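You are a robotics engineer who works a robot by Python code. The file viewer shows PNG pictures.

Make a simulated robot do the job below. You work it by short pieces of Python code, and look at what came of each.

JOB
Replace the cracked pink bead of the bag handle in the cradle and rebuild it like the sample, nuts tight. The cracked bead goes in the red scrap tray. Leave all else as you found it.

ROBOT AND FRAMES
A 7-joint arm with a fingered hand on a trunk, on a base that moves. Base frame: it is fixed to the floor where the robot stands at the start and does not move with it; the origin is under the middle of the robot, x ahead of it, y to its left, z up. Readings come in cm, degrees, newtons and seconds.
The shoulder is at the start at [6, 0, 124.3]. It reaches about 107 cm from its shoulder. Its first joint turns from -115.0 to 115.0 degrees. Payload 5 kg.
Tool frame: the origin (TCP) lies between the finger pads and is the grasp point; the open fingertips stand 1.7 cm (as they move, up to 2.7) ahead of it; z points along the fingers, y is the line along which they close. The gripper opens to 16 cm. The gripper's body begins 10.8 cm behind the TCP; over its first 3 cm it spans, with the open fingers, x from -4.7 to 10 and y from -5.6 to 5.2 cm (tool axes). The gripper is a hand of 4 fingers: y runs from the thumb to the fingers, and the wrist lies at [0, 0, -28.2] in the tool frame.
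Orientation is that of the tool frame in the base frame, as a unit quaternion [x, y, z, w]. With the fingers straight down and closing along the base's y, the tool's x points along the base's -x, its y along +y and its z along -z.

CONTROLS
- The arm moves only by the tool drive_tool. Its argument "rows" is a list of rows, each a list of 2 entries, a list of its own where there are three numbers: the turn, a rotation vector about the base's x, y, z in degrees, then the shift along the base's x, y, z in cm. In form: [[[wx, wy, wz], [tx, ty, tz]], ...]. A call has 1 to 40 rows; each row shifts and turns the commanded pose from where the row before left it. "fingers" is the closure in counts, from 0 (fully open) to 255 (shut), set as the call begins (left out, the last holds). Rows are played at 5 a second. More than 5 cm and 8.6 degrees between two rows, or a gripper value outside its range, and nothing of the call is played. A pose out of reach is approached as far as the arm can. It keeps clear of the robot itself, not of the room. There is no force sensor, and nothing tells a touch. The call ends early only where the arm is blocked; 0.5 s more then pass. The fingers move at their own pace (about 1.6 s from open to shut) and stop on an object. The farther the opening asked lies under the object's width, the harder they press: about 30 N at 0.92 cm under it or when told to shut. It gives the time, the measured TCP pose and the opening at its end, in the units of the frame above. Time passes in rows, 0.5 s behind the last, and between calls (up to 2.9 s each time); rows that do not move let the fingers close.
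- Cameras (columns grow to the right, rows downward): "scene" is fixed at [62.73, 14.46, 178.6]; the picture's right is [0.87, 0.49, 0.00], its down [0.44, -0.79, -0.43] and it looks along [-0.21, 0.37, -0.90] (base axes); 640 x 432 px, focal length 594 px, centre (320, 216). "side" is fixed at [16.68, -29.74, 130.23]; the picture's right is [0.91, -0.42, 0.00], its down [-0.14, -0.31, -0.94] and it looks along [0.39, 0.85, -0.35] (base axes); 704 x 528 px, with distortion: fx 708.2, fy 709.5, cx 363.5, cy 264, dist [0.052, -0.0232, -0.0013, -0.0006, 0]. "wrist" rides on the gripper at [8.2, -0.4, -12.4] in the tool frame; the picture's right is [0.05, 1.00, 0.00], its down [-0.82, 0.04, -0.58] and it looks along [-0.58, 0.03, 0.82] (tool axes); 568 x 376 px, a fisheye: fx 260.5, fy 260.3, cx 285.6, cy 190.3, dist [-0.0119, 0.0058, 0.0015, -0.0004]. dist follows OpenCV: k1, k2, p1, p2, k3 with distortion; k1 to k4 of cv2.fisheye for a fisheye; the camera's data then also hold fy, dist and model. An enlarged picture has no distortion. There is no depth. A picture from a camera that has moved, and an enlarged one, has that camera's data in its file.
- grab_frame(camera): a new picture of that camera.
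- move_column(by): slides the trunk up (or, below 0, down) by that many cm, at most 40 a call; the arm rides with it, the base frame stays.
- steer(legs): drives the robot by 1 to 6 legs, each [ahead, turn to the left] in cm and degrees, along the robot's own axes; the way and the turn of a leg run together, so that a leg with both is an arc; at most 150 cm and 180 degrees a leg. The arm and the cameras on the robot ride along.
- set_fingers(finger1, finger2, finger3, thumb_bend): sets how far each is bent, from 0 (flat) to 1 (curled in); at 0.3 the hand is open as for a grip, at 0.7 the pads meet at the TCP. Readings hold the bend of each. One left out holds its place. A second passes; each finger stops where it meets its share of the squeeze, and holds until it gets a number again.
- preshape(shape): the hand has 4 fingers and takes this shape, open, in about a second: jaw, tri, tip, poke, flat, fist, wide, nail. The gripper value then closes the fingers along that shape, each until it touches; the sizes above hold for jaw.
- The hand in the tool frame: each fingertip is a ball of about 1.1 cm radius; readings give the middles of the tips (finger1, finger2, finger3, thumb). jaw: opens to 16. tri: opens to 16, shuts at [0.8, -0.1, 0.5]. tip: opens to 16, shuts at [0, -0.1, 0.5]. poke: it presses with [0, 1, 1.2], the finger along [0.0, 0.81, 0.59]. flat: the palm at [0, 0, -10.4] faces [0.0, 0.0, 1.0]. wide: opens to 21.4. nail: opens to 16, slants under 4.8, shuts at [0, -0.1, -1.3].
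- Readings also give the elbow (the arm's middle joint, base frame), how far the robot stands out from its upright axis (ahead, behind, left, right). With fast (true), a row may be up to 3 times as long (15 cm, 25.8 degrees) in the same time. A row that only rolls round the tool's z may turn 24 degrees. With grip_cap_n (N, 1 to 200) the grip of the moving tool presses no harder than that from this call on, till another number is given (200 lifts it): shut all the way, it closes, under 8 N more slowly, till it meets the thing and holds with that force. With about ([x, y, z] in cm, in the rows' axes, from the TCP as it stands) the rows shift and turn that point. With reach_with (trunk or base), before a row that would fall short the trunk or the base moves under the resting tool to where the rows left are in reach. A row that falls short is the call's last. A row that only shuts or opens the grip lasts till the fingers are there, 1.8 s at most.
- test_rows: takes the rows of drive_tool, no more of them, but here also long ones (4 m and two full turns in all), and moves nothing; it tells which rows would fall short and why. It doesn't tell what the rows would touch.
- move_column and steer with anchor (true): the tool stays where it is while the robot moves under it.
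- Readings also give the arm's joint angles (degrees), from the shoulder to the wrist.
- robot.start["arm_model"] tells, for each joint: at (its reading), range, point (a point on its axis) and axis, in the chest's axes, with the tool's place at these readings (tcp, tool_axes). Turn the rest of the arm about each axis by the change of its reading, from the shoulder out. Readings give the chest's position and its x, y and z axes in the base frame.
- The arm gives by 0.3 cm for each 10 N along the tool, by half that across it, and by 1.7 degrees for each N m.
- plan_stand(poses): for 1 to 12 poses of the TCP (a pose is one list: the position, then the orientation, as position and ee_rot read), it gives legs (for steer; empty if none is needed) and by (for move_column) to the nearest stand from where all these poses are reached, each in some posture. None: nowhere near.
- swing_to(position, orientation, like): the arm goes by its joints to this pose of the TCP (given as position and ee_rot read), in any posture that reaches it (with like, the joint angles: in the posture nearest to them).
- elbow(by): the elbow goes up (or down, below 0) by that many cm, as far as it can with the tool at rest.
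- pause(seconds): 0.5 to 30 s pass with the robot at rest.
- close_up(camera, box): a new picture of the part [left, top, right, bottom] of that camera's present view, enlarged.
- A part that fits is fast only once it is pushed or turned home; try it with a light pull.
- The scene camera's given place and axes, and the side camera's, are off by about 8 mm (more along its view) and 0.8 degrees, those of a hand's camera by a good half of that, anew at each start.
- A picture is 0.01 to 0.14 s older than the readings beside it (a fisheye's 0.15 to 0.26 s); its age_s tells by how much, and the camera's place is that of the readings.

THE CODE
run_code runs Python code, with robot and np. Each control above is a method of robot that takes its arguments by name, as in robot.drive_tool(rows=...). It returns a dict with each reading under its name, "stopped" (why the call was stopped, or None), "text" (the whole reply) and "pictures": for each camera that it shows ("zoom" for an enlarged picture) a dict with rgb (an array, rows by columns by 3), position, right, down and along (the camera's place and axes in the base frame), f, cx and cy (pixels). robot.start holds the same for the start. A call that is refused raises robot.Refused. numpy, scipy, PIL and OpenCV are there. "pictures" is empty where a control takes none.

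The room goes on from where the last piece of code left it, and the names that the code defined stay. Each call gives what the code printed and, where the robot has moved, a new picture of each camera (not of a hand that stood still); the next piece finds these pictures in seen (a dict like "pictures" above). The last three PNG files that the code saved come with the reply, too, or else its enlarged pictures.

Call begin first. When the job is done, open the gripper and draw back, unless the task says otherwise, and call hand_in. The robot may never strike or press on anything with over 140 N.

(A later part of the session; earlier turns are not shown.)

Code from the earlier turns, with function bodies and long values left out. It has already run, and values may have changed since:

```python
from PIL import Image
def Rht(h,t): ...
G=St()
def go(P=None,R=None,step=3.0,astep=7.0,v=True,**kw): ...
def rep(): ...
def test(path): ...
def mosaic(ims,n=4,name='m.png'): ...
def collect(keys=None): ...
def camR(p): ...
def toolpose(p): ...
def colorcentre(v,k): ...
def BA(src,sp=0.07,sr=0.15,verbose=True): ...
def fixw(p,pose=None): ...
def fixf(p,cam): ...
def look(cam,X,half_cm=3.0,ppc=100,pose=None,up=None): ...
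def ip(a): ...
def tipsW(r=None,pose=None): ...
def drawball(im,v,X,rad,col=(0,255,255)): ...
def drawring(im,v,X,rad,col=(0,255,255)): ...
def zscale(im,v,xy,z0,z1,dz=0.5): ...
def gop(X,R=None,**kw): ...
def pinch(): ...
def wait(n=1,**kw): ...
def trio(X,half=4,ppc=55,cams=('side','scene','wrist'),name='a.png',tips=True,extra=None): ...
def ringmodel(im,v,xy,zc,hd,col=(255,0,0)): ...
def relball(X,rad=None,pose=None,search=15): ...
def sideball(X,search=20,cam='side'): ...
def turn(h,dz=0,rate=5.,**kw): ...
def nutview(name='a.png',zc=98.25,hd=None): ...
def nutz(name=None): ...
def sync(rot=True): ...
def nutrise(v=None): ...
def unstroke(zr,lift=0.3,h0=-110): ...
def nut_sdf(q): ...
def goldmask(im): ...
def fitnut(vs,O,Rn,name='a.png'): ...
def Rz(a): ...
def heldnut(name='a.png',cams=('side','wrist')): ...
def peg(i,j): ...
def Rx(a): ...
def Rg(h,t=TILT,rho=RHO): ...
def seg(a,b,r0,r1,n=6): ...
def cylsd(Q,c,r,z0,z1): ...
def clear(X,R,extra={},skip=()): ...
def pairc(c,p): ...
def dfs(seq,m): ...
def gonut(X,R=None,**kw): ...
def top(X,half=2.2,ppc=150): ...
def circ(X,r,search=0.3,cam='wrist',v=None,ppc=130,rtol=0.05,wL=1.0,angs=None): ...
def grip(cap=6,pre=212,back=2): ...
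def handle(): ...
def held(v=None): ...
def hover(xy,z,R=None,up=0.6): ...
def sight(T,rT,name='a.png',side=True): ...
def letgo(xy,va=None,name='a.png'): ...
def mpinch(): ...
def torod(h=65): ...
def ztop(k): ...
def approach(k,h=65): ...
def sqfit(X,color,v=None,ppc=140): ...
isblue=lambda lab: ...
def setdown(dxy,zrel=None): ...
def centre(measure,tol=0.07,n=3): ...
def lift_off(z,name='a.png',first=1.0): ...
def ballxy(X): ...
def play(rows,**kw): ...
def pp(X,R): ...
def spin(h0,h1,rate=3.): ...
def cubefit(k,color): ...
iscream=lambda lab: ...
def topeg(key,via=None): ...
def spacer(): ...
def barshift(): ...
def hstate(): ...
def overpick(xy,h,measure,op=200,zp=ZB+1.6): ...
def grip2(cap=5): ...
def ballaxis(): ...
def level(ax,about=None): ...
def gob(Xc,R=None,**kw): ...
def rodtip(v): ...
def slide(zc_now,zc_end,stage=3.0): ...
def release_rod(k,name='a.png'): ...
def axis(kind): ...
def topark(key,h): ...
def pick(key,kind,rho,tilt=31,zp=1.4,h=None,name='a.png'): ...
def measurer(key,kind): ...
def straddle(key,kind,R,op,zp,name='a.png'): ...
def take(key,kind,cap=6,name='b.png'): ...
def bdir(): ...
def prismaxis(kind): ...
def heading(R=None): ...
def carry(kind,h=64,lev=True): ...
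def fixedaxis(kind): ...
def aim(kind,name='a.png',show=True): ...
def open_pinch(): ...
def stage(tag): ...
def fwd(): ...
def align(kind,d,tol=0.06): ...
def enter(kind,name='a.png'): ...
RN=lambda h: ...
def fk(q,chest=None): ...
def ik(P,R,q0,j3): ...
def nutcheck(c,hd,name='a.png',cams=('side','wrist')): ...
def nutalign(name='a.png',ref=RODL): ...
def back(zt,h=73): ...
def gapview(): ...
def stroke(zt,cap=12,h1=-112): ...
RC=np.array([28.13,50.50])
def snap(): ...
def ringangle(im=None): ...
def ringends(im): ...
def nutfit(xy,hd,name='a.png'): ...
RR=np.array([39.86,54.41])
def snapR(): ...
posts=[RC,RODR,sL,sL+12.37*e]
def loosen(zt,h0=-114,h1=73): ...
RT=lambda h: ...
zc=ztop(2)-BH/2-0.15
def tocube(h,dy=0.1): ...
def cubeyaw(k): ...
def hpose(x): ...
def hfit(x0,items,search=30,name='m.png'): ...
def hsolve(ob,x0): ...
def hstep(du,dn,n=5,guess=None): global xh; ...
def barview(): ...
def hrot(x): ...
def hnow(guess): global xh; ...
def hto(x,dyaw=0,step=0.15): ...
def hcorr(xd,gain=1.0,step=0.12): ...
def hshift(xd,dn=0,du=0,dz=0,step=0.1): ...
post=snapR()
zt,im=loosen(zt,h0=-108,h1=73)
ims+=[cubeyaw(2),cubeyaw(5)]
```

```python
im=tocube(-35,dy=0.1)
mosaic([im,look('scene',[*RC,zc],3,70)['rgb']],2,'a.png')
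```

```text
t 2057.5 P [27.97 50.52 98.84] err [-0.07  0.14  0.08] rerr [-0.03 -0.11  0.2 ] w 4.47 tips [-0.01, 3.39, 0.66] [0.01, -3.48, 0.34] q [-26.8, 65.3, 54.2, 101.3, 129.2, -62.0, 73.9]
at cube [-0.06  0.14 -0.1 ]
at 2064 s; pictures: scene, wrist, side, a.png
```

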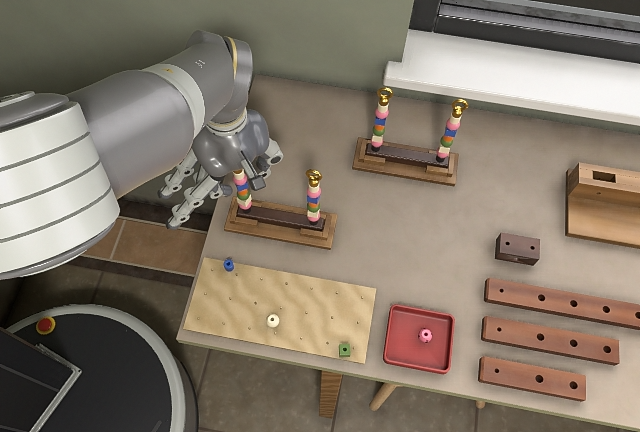

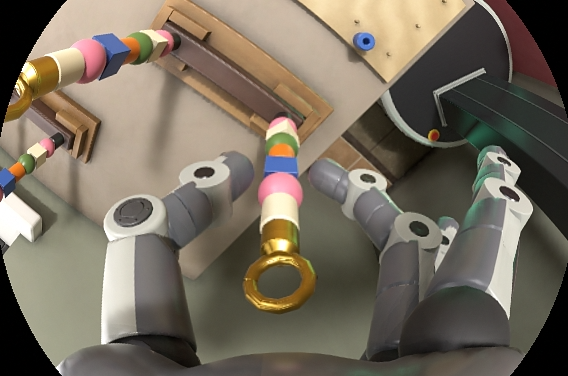

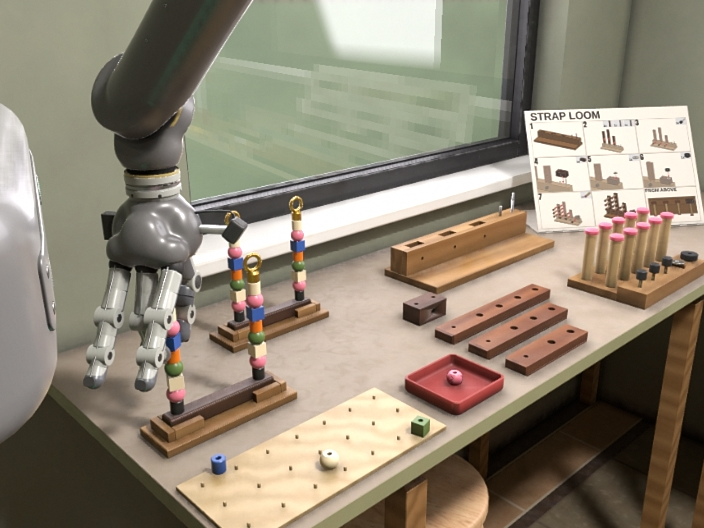

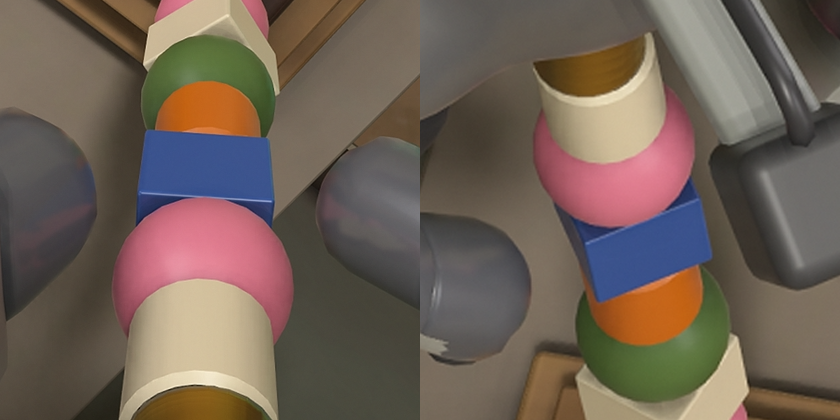

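```python
wait(4,fingers=255,grip_cap_n=8); rep()
print([k for k in G.r.keys()])
def wid():
    for k in ('opening','width','gripper','aperture'):
        if k in G.r: return float(G.r[k])
```

```text
t 2065.9 P [28.02 50.48 91.54] err [-0.17  0.02 -0.13] rerr [ 0.11 -0.03  0.45] w 1.4 tips [0.06, 1.84, 0.61] [0.07, -1.9, 0.44] q [-30.1, 72.0, 48.7, 97.7, 122.1, -56.6, 74.2]
['stopped', 'text', 't', 'position', 'ee_rot', 'gripper_width', 'shape', 'bend', 'fingertips', 'joint angles', 'elbow', "joints allow a turn about the tool's z of", 'trunk travel left (down, up)', 'robot x, y, heading', 'stands out', 'chest position', 'chest axes', 'pictures']
at 2066 s; pictures: scene, wrist, side
```

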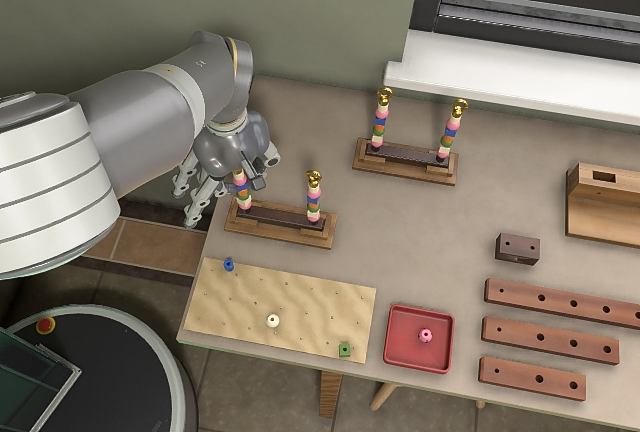

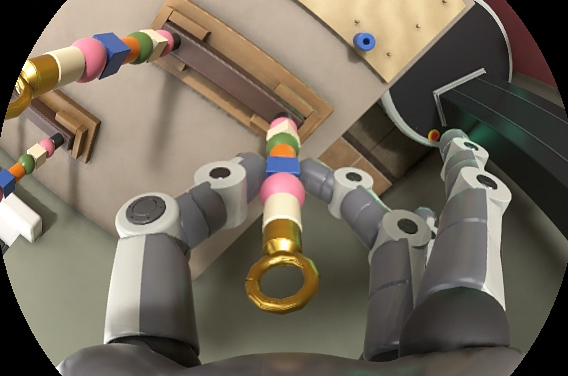

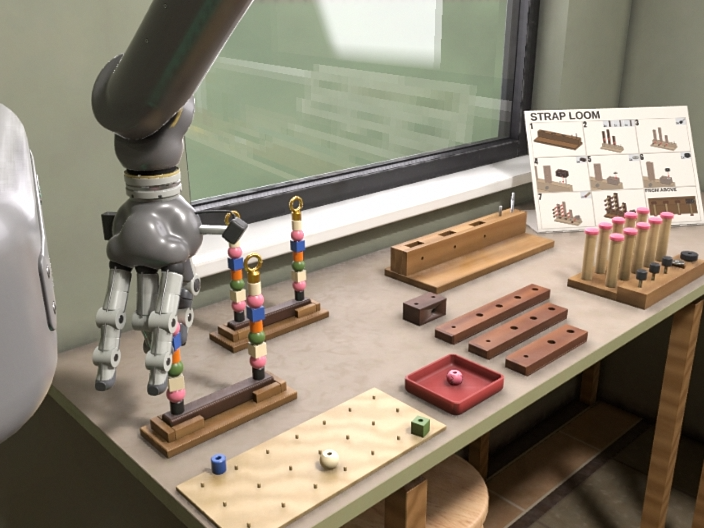

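```python
for h in (-25,-15):
    turn(h,rate=2.5)
    if G.r['gripper_width']<1.15 or G.r['gripper_width']>1.7: print('guard'); break
im=top([*RC,zc],3,70)['rgb']
wait(3,fingers=182); sync(); gop([*RC,98.3],Rht(G.h,0),step=0.7)
turn(66,rate=7); sync(); gop([*RC,zt-1.3],Rht(G.h,0))
mosaic([cubeyaw(2),cubeyaw(5)],2,'c.png'); print(hstate())
nutcheck(np.r_[RC,98.25],66,name='a.png')
```

```text
t 2067.0 P [28.09 50.44 91.47] err [-0.12 -0.01 -0.2 ] rerr [-0.25 -0.06 -0.18] w 1.39 tips [0.06, 1.84, 0.61] [0.07, -1.9, 0.44] q [-29.2, 73.1, 50.1, 97.5, 121.5, -58.3, 65.3]
t 2068.3 P [28.21 50.39 91.55] err [-0.03 -0.05 -0.12] rerr [ 0.33 -0.16  0.18] w 1.17 tips [-0.06, 1.49, 0.45] [0.03, -1.64, 0.32] q [-27.8, 74.0, 51.9, 97.9, 120.1, -59.7, 56.1]
t 2072.5 P [27.94 50.41 98.76] err [-0.15  0.05 -0.01] rerr [ 0.33 -0.16  0.18] w 4.47 tips [-0.05, 3.25, 0.63] [0.09, -3.48, 0.34] q [-25.8, 66.4, 55.8, 101.4, 127.9, -63.4, 55.1]
t 2075.4 P [28.16 50.61 98.85] err [-0.11  0.17  0.08] rerr [-0.1  -0.06  0.24] w 4.47 tips [-0.05, 3.25, 0.63] [0.09, -3.48, 0.34] q [-19.4, 78.7, 68.6, 100.7, 120.5, -79.5, -17.4]
t 2076.1 P [28.17 50.4  98.88] err [-0.1  -0.04  0.06] rerr [0.1  0.06 0.01] w 4.47 tips [-0.05, 3.25, 0.63] [0.09, -3.48, 0.34] q [-19.1, 78.6, 68.6, 101.0, 120.4, -79.3, -17.3]
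(array([-0.05, -0.  ,  0.59]), array([ 0.03, -0.01,  0.97]))
at 2076 s; pictures: scene, wrist, side, c.png, a.png
```

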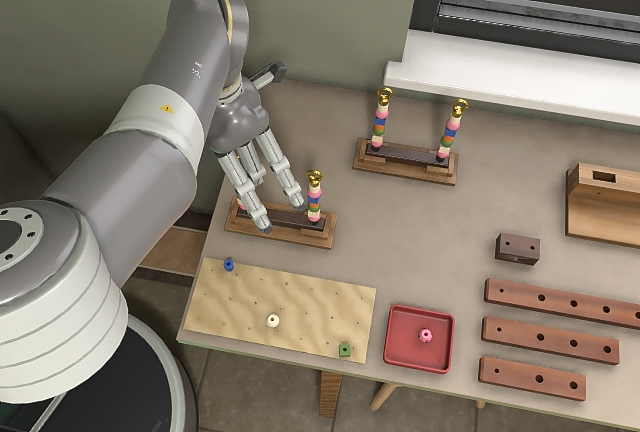

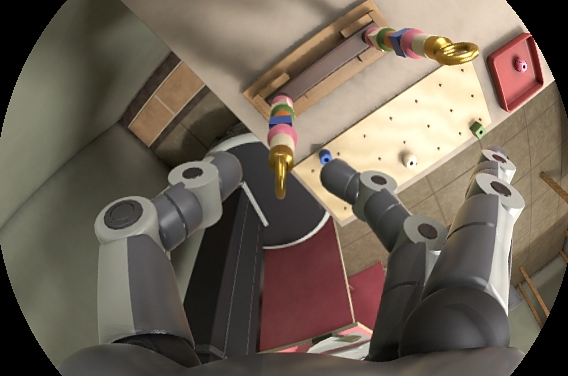

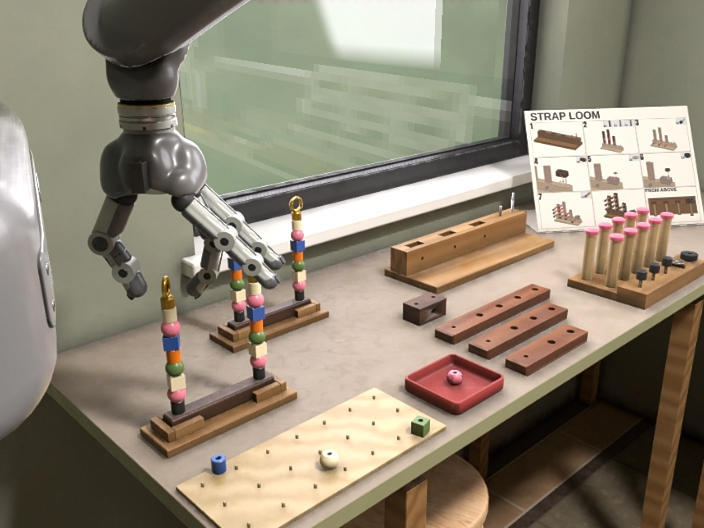

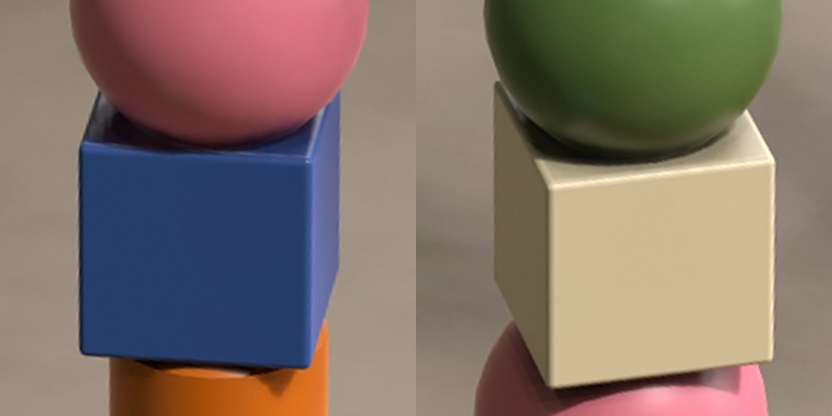

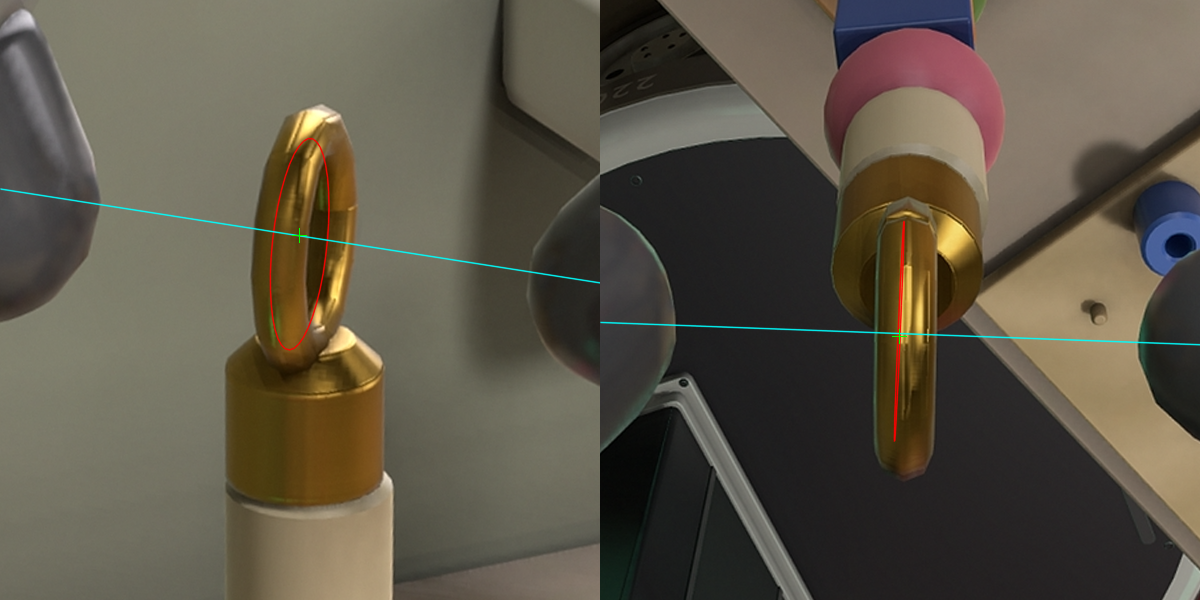

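```python
G.tight=0
zt,im1=stroke(zt,cap=14,h1=-110)
turn(70)
zt,im2=stroke(zt,cap=18,h1=-110)
mosaic([im1,im2],2,'a.png')
mosaic([cubeyaw(2),cubeyaw(5)],2,'c.png')
nutcheck(np.r_[RC,zt-1.39],74,name='b.png')
```

```text
t 2085.8 P [27.86 50.63 98.86] err [-0.13  0.08  0.08] rerr [-0.23  0.12  0.21] w 0.02 tips [0.07, 0.87, 0.48] [-0.03, -1.01, 0.35] q [-39.1, 54.8, 36.0, 100.8, 145.2, -47.6, 133.4]
turned 176 ring top 99.607 (array([-0.09, -0.04,  0.62]), array([-0.07, -0.01,  0.98]))
t 2092.5 P [28.16 50.43 98.77] err [-0.11 -0.02 -0.01] rerr [-0.13  0.19  0.18] w 4.38 tips [0.03, 3.19, 0.67] [-0.01, -3.36, 0.41] q [-18.9, 79.3, 69.2, 100.8, 120.3, -80.3, -23.0]
t 2094.8 P [28.2  50.43 98.82] err [-0.07 -0.02  0.04] rerr [-0.04  0.25  0.21] w 2.62 tips [-0.04, 2.27, 0.53] [-0.02, -2.47, 0.35] q [-19.0, 79.0, 68.9, 100.8, 120.4, -79.8, -21.4]
t 2104.8 P [27.89 50.64 98.85] err [-0.1   0.09  0.11] rerr [-0.13  0.19  0.3 ] w 0.03 tips [0.05, 0.71, 0.57] [-0.02, -1.13, 0.27] q [-39.1, 54.6, 35.9, 100.9, 145.8, -47.4, 132.7]
turned 356 ring top 99.578 (array([-0.06, -0.05,  0.62]), array([-0.06, -0.01,  0.98]))
t 2111.3 P [28.24 50.47 98.72] err [-0.03  0.02 -0.02] rerr [0.14 0.39 0.34] w 4.54 tips [0.01, 3.2, 0.64] [-0.09, -3.51, 0.42] q [-18.8, 79.1, 69.3, 100.9, 120.5, -80.1, -23.3]
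at 2113 s; pictures: scene, wrist, side, a.png, c.png, b.png
```

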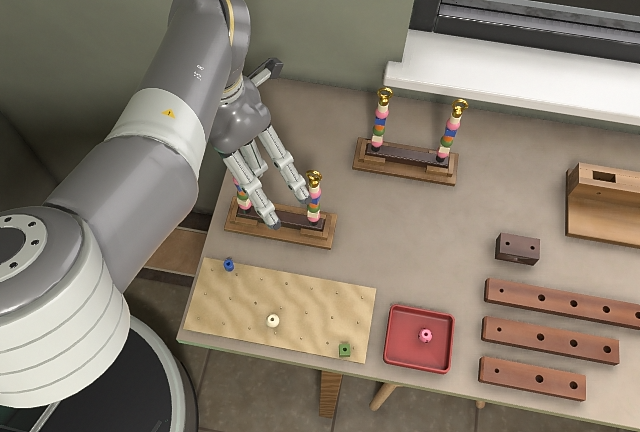

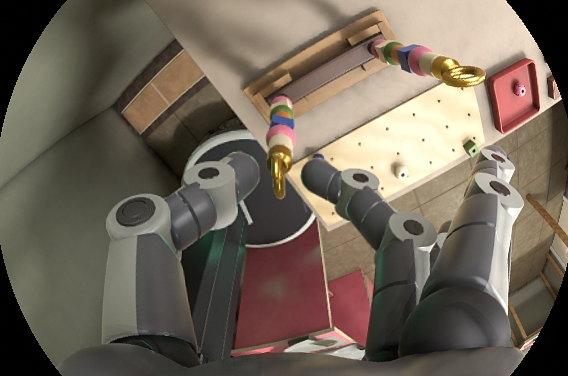

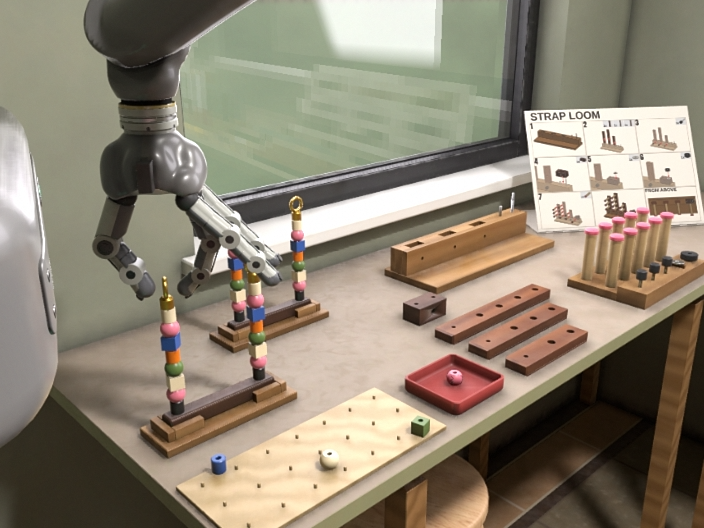

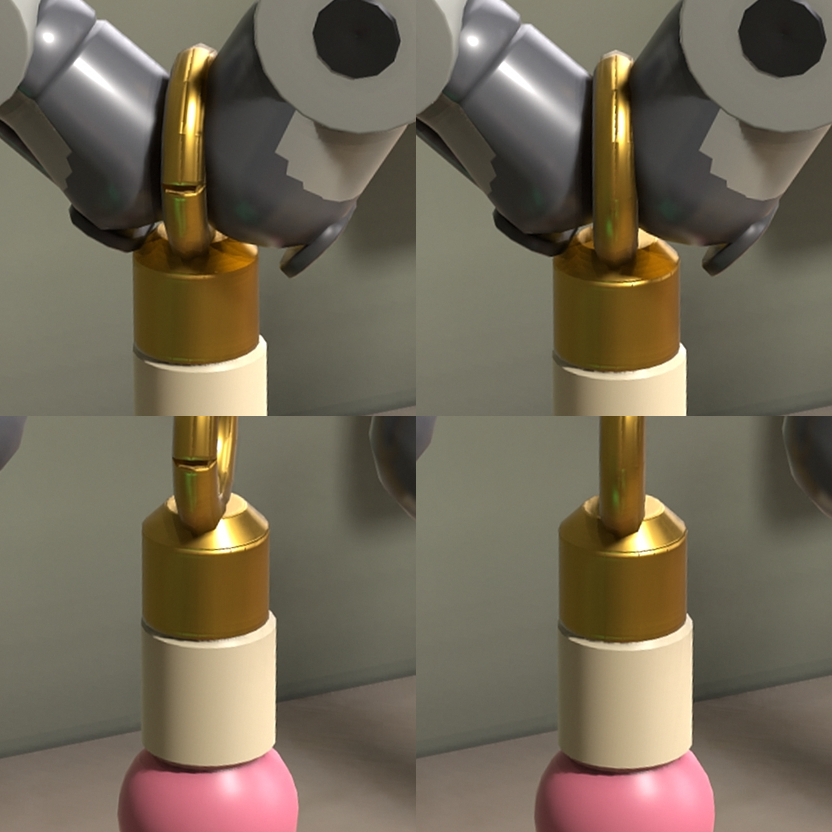

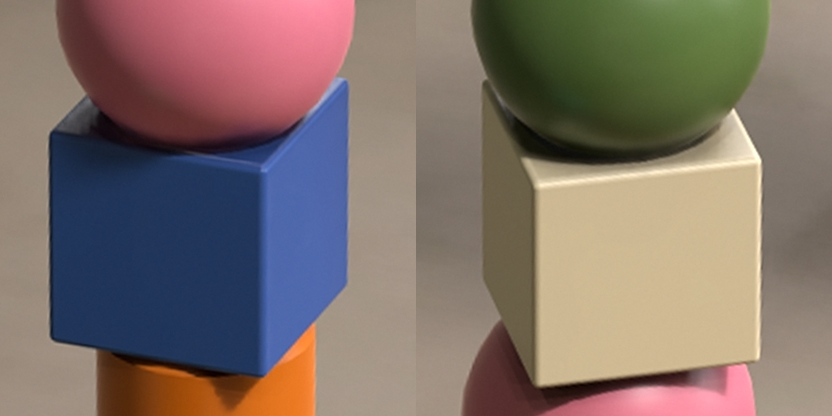

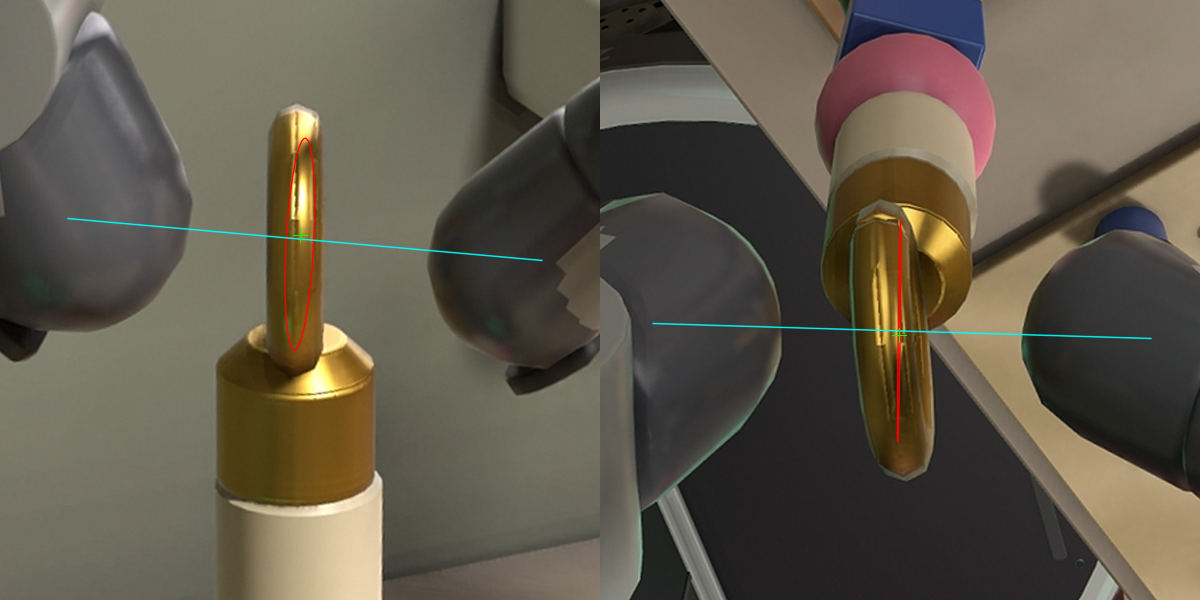

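```python
gop([*RC,zt-1.35],Rht(G.h,0),v=False)
wait(1,fingers=228); wait(3,fingers=255,grip_cap_n=20)
ims=[]
def nip(h,rate=3):
    turn(h,rate=rate); im=snapR(); a=ringends(im); ims.append(im)
    print('hand',G.h,'a',a,'ring',round(G.h+(a+2.1)/0.84,1),hstate()); return a
for h in (52,32,18):
    a=nip(h)
    if a>=16: break
mosaic(ims,len(ims),'a.png')
```

```text
t 2118.5 P [28.18 50.35 98.68] err [-0.07 -0.06 -0.02] rerr [-0.1  -0.05  0.46] w 0.08 tips [-0.02, 0.89, 0.59] [0.0, -1.25, 0.26] q [-20.0, 76.9, 66.8, 101.2, 121.0, -77.1, -4.3]
hand 52 a 3.7 ring 58.9 (array([-0.07,  0.05,  0.61]), array([-0.09,  0.07,  0.97]))
t 2120.2 P [28.1  50.31 98.63] err [-0.11 -0.06 -0.07] rerr [-0.02 -0.36  0.27] w 0.08 tips [-0.02, 0.89, 0.59] [0.0, -1.25, 0.26] q [-21.3, 73.1, 63.8, 101.7, 123.0, -72.9, 13.9]
hand 32 a 6.8 ring 42.6 (array([-0.05,  0.02,  0.59]), array([-0.07,  0.08,  0.98]))
t 2121.7 P [28.1  50.38 98.79] err [-0.08  0.02  0.09] rerr [-0.29 -0.39  0.42] w 0.08 tips [-0.02, 0.89, 0.59] [0.0, -1.25, 0.26] q [-22.7, 71.5, 61.6, 101.2, 124.2, -70.6, 26.4]
hand 18 a 10.0 ring 32.4 (array([-0.06,  0.02,  0.61]), array([-0.07,  0.09,  0.98]))
at 2122 s; pictures: scene, wrist, side, a.png
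```

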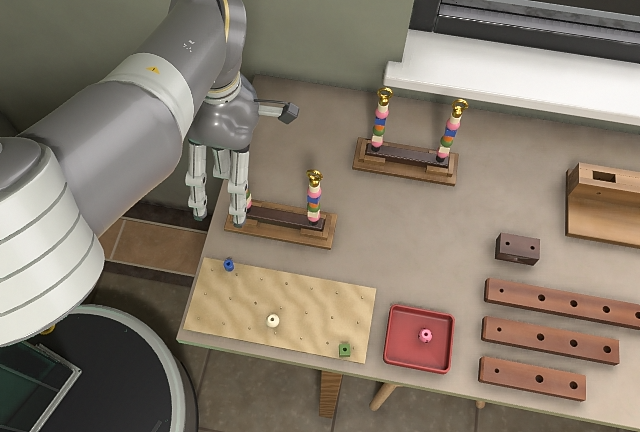

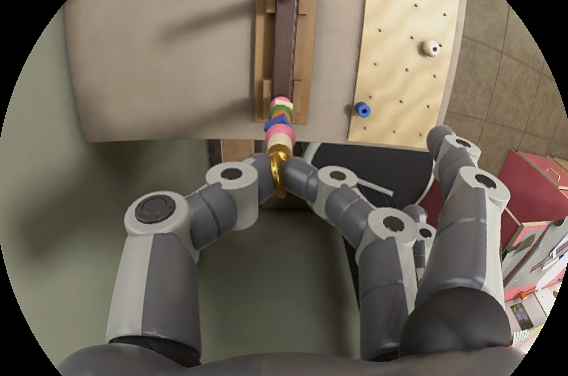

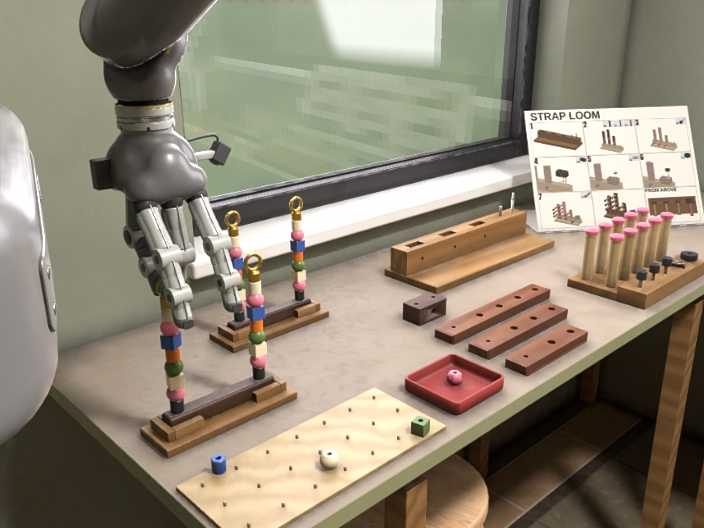

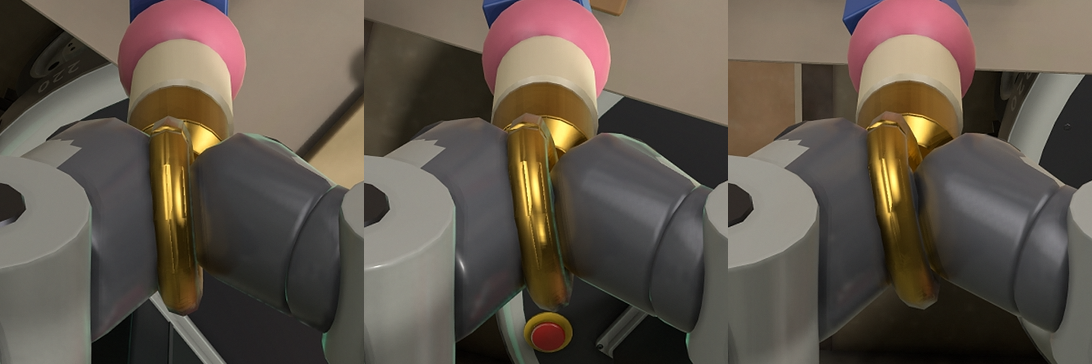

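```python
ims=[]
for h in (10,3,-3,-8):
    a=nip(h,2.5)
    if a>=16: break
mosaic(ims,len(ims),'a.png')
```

```text
t 2122.8 P [28.17 50.23 98.7 ] err [ 0.01 -0.12  0.  ] rerr [-0.22 -0.13  0.44] w 0.08 tips [-0.02, 0.79, 0.59] [0.0, -1.25, 0.26] q [-23.3, 70.3, 60.2, 101.2, 125.3, -68.8, 33.0]
hand 10 a 10.0 ring 24.4 (array([-0.03, -0.03,  0.6 ]), array([-0.06,  0.09,  0.98]))
t 2123.9 P [28.02 50.33 98.71] err [-0.12 -0.02  0.01] rerr [-0.57 -0.24  0.32] w 0.07 tips [-0.02, 0.79, 0.59] [0.0, -1.25, 0.26] q [-24.3, 69.0, 58.7, 101.1, 126.3, -67.4, 39.3]
hand 3 a 10.4 ring 17.9 (array([-0.05,  0.03,  0.59]), array([-0.07,  0.09,  0.98]))
t 2124.8 P [28.02 50.32 98.71] err [-0.1  -0.03  0.01] rerr [-0.12 -0.34  0.36] w 0.07 tips [-0.02, 0.79, 0.59] [0.0, -1.25, 0.26] q [-24.4, 68.3, 58.3, 101.4, 126.7, -66.6, 44.8]
hand -3 a 10.6 ring 12.1 (array([-0.05,  0.02,  0.59]), array([-0.07,  0.09,  0.98]))
t 2125.4 P [27.98 50.38 98.72] err [-0.13  0.03  0.02] rerr [-0.22  0.13  0.32] w 0.07 tips [-0.02, 0.79, 0.59] [0.0, -1.25, 0.26] q [-24.9, 67.6, 57.4, 101.3, 127.5, -65.5, 48.9]
hand -8 a 11.1 ring 7.7 (array([-0.06,  0.04,  0.6 ]), array([-0.07,  0.11,  0.98]))
at 2125 s; pictures: scene, wrist, side, a.png
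```

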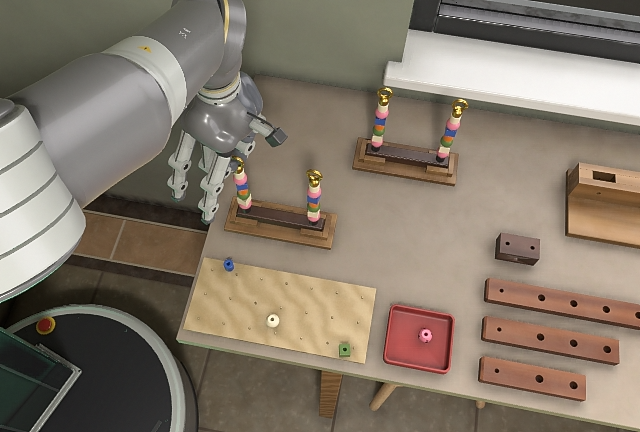

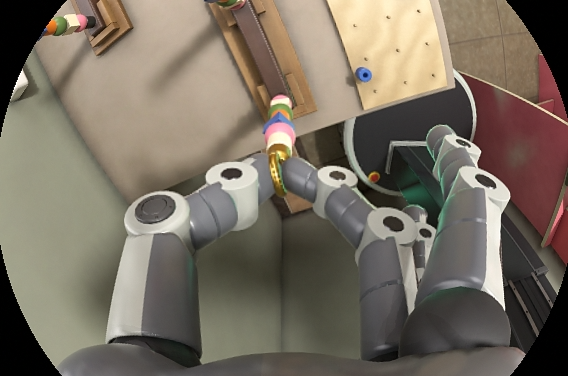

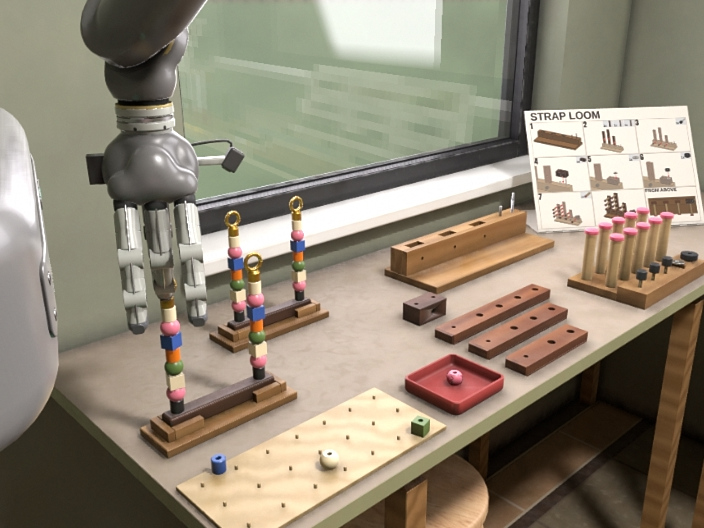

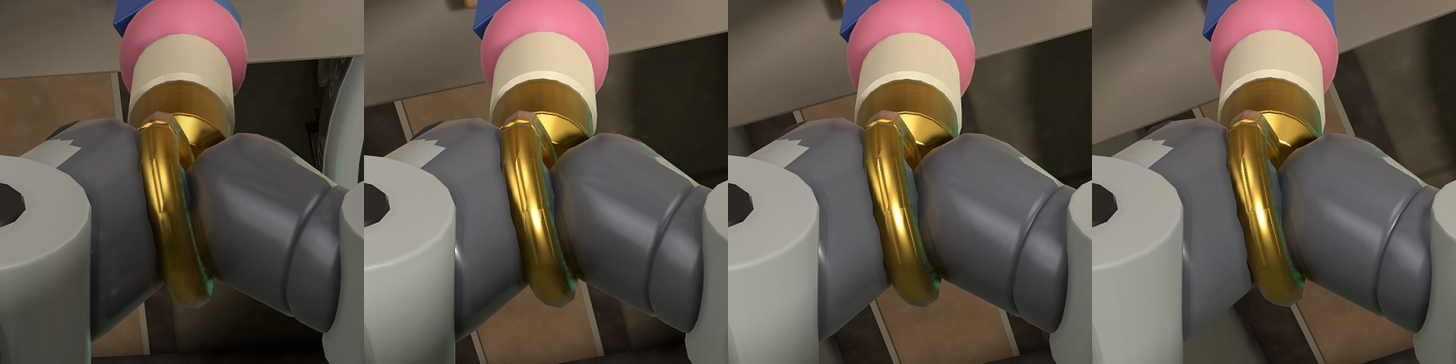

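```python
ims=[]; sc_=[look('scene',[*RC,98.2],2.6,70)['rgb']]
for h in (-15,-22,-29):
    a=nip(h,2.5); sc_.append(look('scene',[*RC,98.2],2.6,70)['rgb'])
    if a>=16: break
mosaic(ims,len(ims),'a.png'); mosaic(sc_,len(sc_),'b.png')
```

```text
t 2127.0 P [27.95 50.27 98.72] err [-0.14 -0.09  0.02] rerr [-0.33  0.16  0.07] w 0.04 tips [-0.02, 0.79, 0.59] [0.0, -1.25, 0.26] q [-25.7, 66.4, 55.9, 101.2, 128.7, -64.0, 54.8]
hand -15 a 8.6 ring -2.3 (array([-0.05,  0.05,  0.59]), array([-0.06,  0.12,  0.98]))
t 2128.0 P [28.   50.31 98.78] err [-0.07 -0.05  0.08] rerr [-0.52 -0.25  0.21] w 0.04 tips [-0.02, 0.79, 0.59] [0.0, -1.25, 0.26] q [-26.7, 65.5, 54.8, 101.0, 129.5, -63.3, 61.3]
hand -22 a 9.3 ring -8.4 (array([-0.01,  0.01,  0.6 ]), array([-0.04,  0.15,  0.98]))
t 2128.9 P [27.85 50.35 98.82] err [-0.21 -0.02  0.12] rerr [-0.39 -0.14  0.18] w 0.02 tips [-0.02, 0.79, 0.59] [0.0, -1.25, 0.26] q [-27.5, 64.4, 53.3, 101.1, 130.6, -61.7, 67.1]
hand -29 a 9.3 ring -15.4 (array([-0.  ,  0.08,  0.6 ]), array([-0.03,  0.16,  0.98]))
at 2129 s; pictures: scene, wrist, side, a.png, b.png
```

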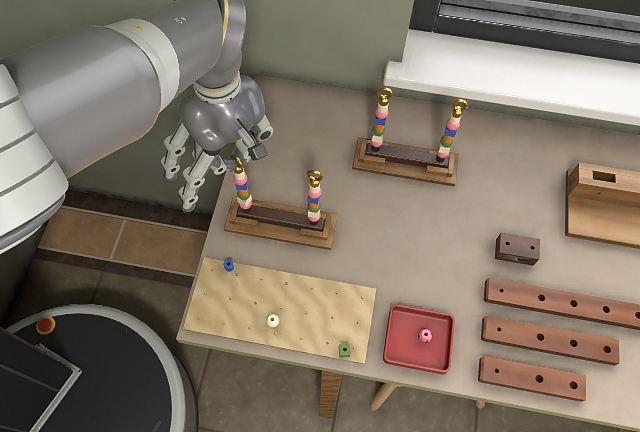

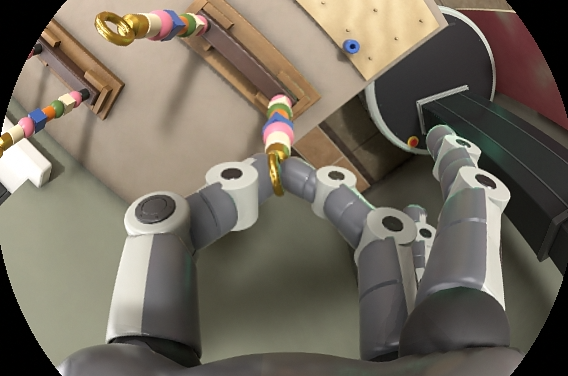

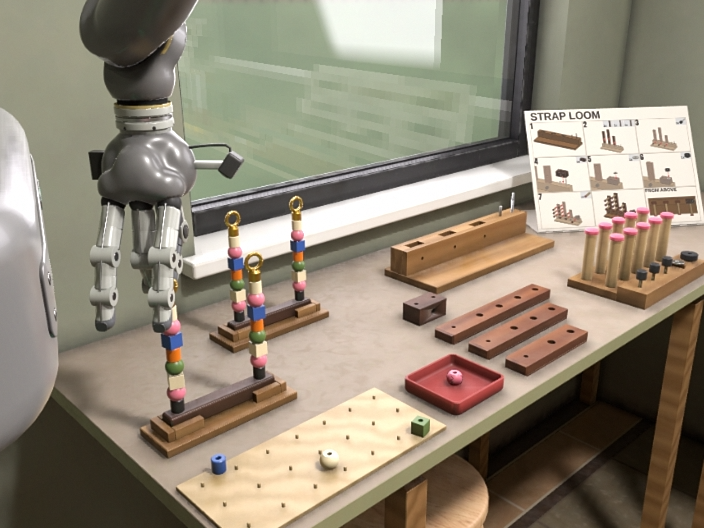

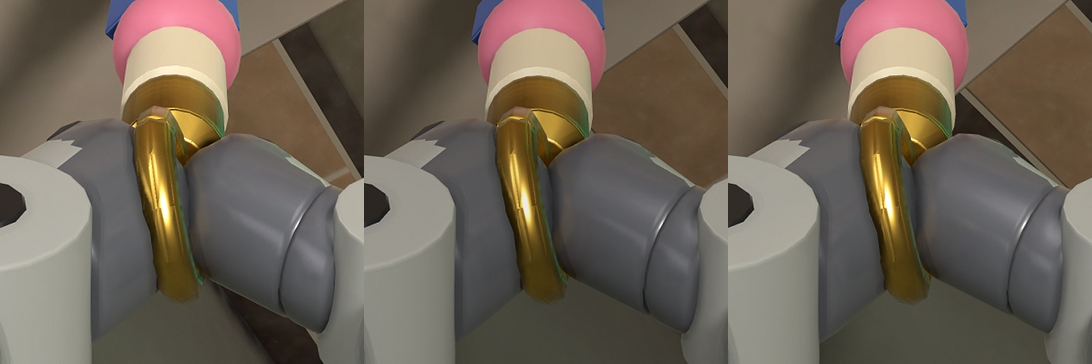

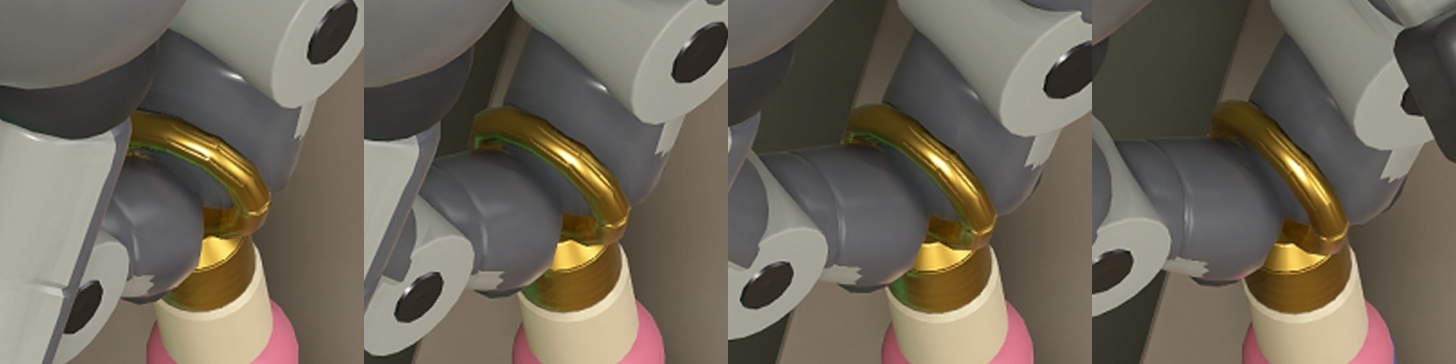

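```python
go(G.P+[0,0,-0.12],v=False)
ims=[]
for h in (-42,-55,-68,-81,-94,-107):
    a=nip(h,3)
    if a>=15 or not np.isfinite(a): break
mosaic(ims,3,'a.png'); mosaic([cubeyaw(2),cubeyaw(5)],2,'c.png')
```

```text
t 2131.6 P [27.86 50.26 98.63] err [-0.17 -0.13  0.05] rerr [ 0.09 -0.4   0.27] w 0.0 tips [-0.02, -0.07, 0.18] [0.0, -0.68, 0.28] q [-28.7, 62.8, 51.1, 101.8, 130.7, -58.7, 79.2]
hand -42 a nan ring nan (array([-0.09,  0.09,  0.63]), array([-0.1 ,  0.03,  0.98]))
at 2132 s; pictures: scene, wrist, side, a.png, c.png
```

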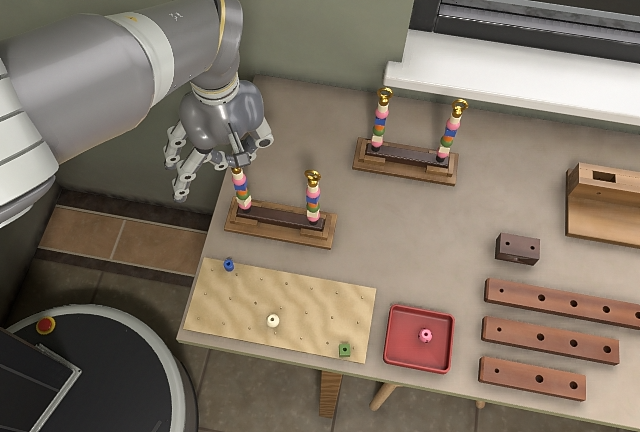

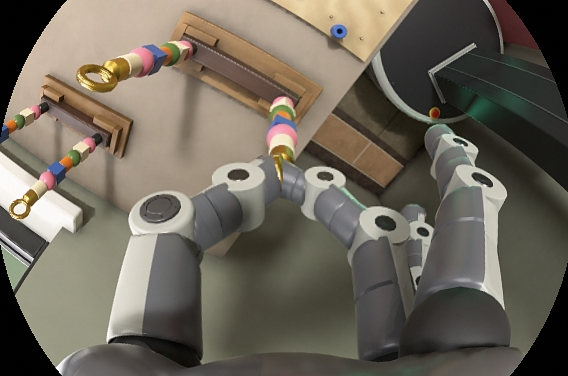

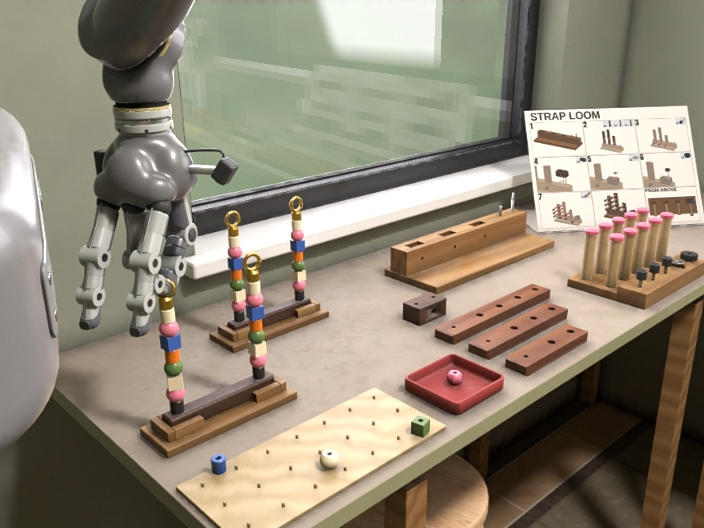

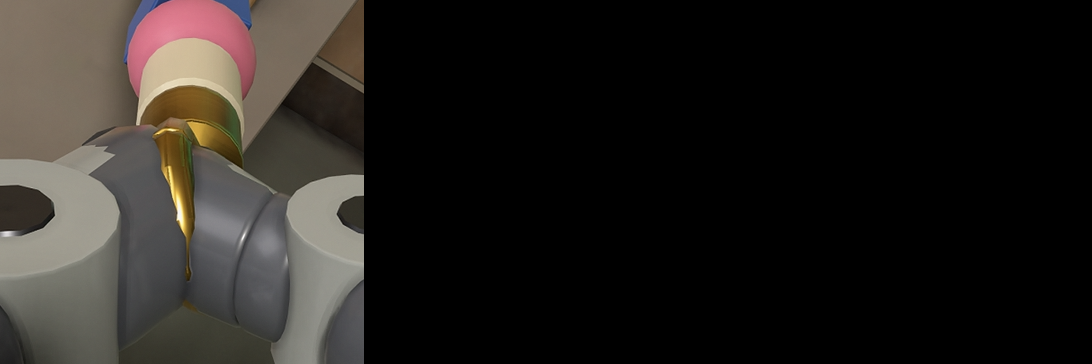

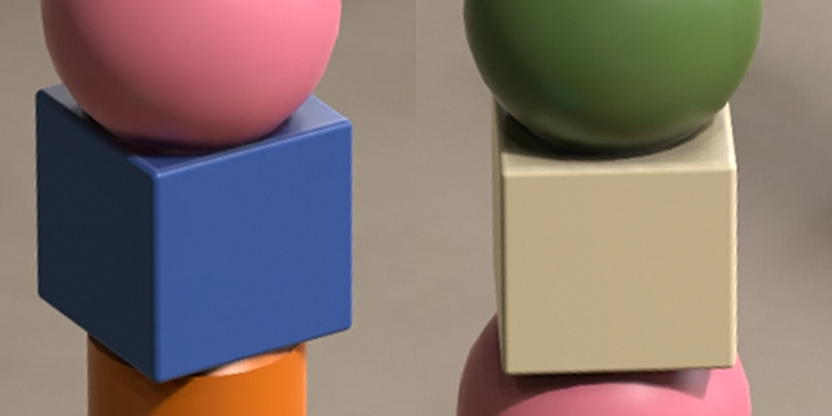

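```python
wait(3,fingers=185); rep(); sync()
print(hstate(), nutrise()[0])
nutcheck(np.r_[RC,98.2],-25,name='a.png')
mosaic([look('side',[*RC,97],3,90)['rgb'],look('side',[*RR,97],3,90)['rgb'],look('side',[*posts[2],97],3,90)['rgb']],3,'b.png')
```

```text
t 2134.4 P [27.76 50.32 98.68] err [-0.27 -0.07  0.1 ] rerr [ 0.09 -0.4   0.27] w 4.36 tips [-0.08, 3.35, 0.67] [0.0, -3.4, 0.43] q [-28.7, 62.8, 51.2, 101.8, 130.9, -58.7, 79.2]
(array([-0.  , -0.03,  0.59]), array([-0.01,  0.  ,  0.98])) 99.58770537428575
at 2135 s; pictures: scene, wrist, side, a.png, b.png
```

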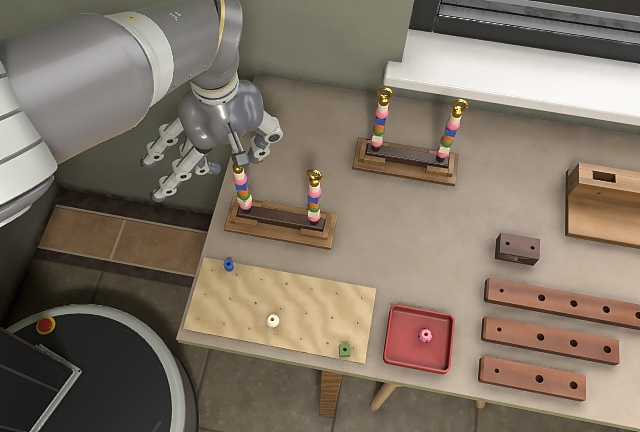

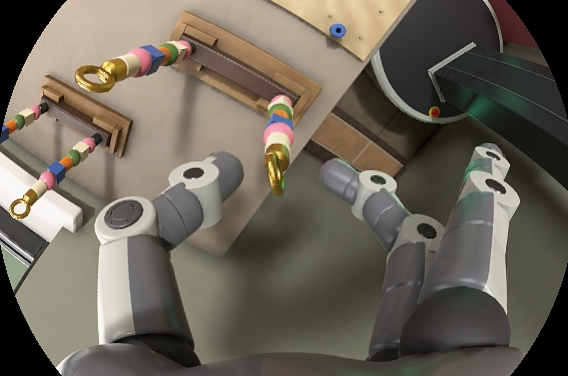

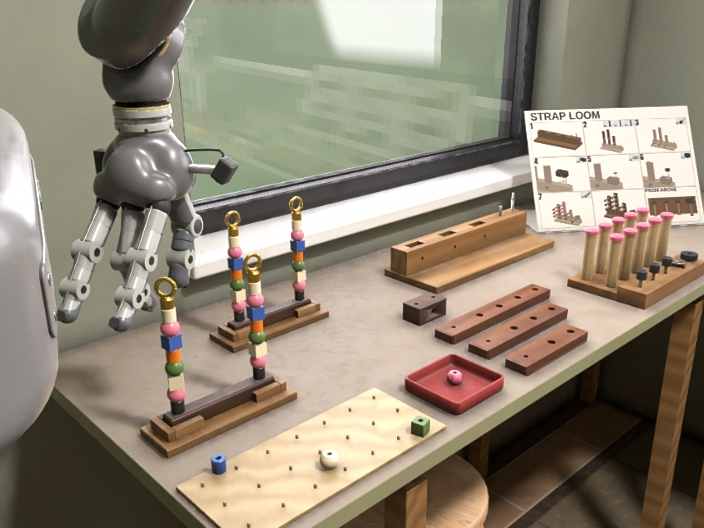

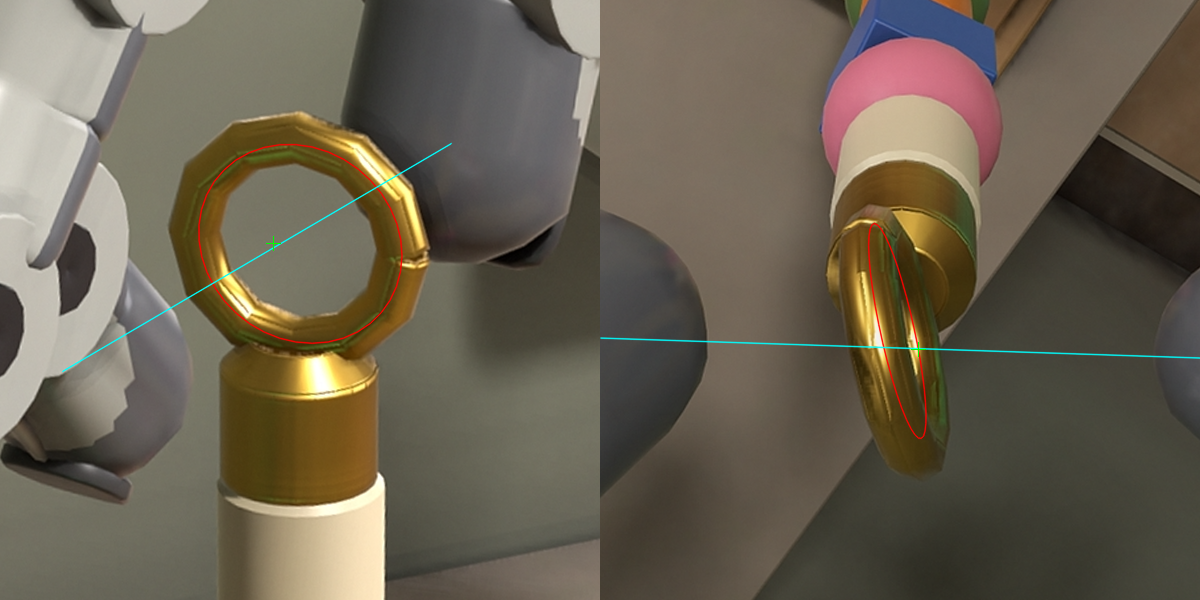

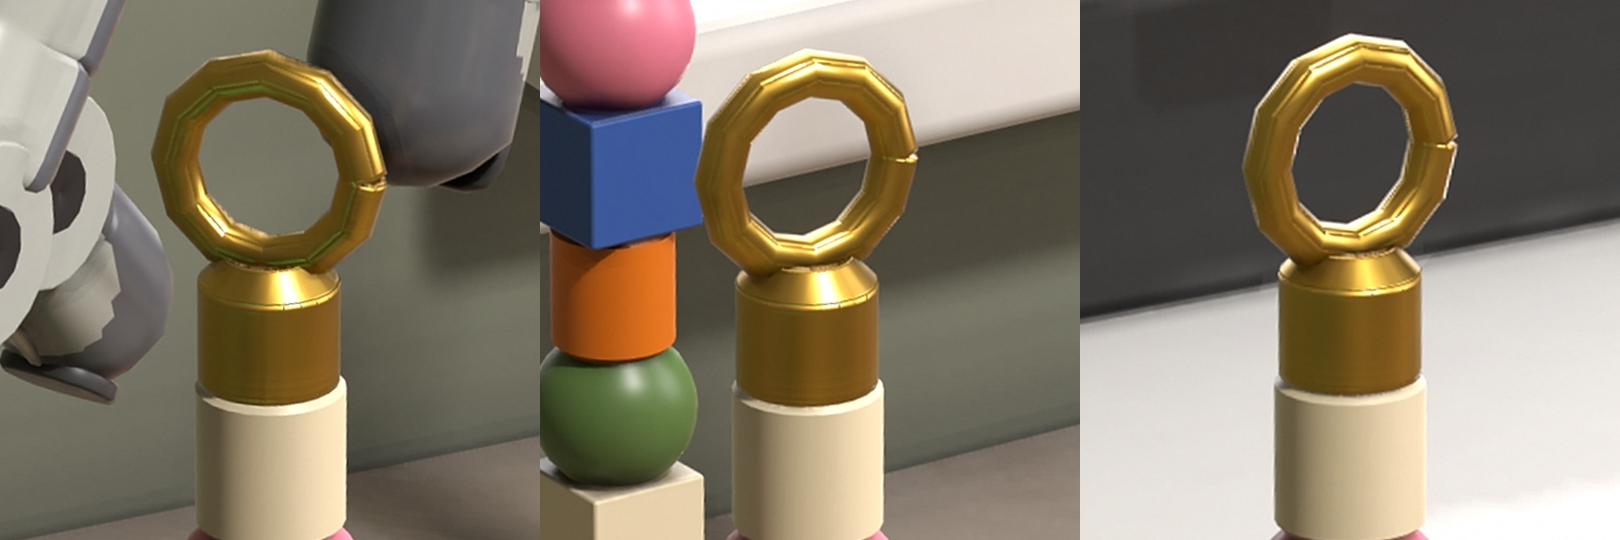

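```python
turn(-24,rate=5); sync(); gop([*RC,98.25],Rht(G.h,0),v=False); wait(1,fingers=215)
e=mpinch()-np.r_[RC,98.25]; print(e); go(G.P-0.7*e*(np.abs(e)>0.08),v=False); wait(1); print(mpinch()-np.r_[RC,98.25])
nutcheck(np.r_[RC,98.2],-24,name='a.png',cams=('scene','wrist'))
print(ringends(snapR()))
```

```text
t 2136.3 P [27.97 50.25 98.74] err [ 0.18 -0.08  0.04] rerr [-0.02 -0.11  0.23] w 4.36 tips [-0.08, 3.35, 0.67] [0.0, -3.4, 0.43] q [-26.5, 65.1, 54.4, 101.6, 129.2, -62.1, 63.1]
[-0.05 -0.01 -0.08]
[-0.05 -0.01 -0.08]
-3.0
at 2139 s; pictures: scene, wrist, side, a.png
```

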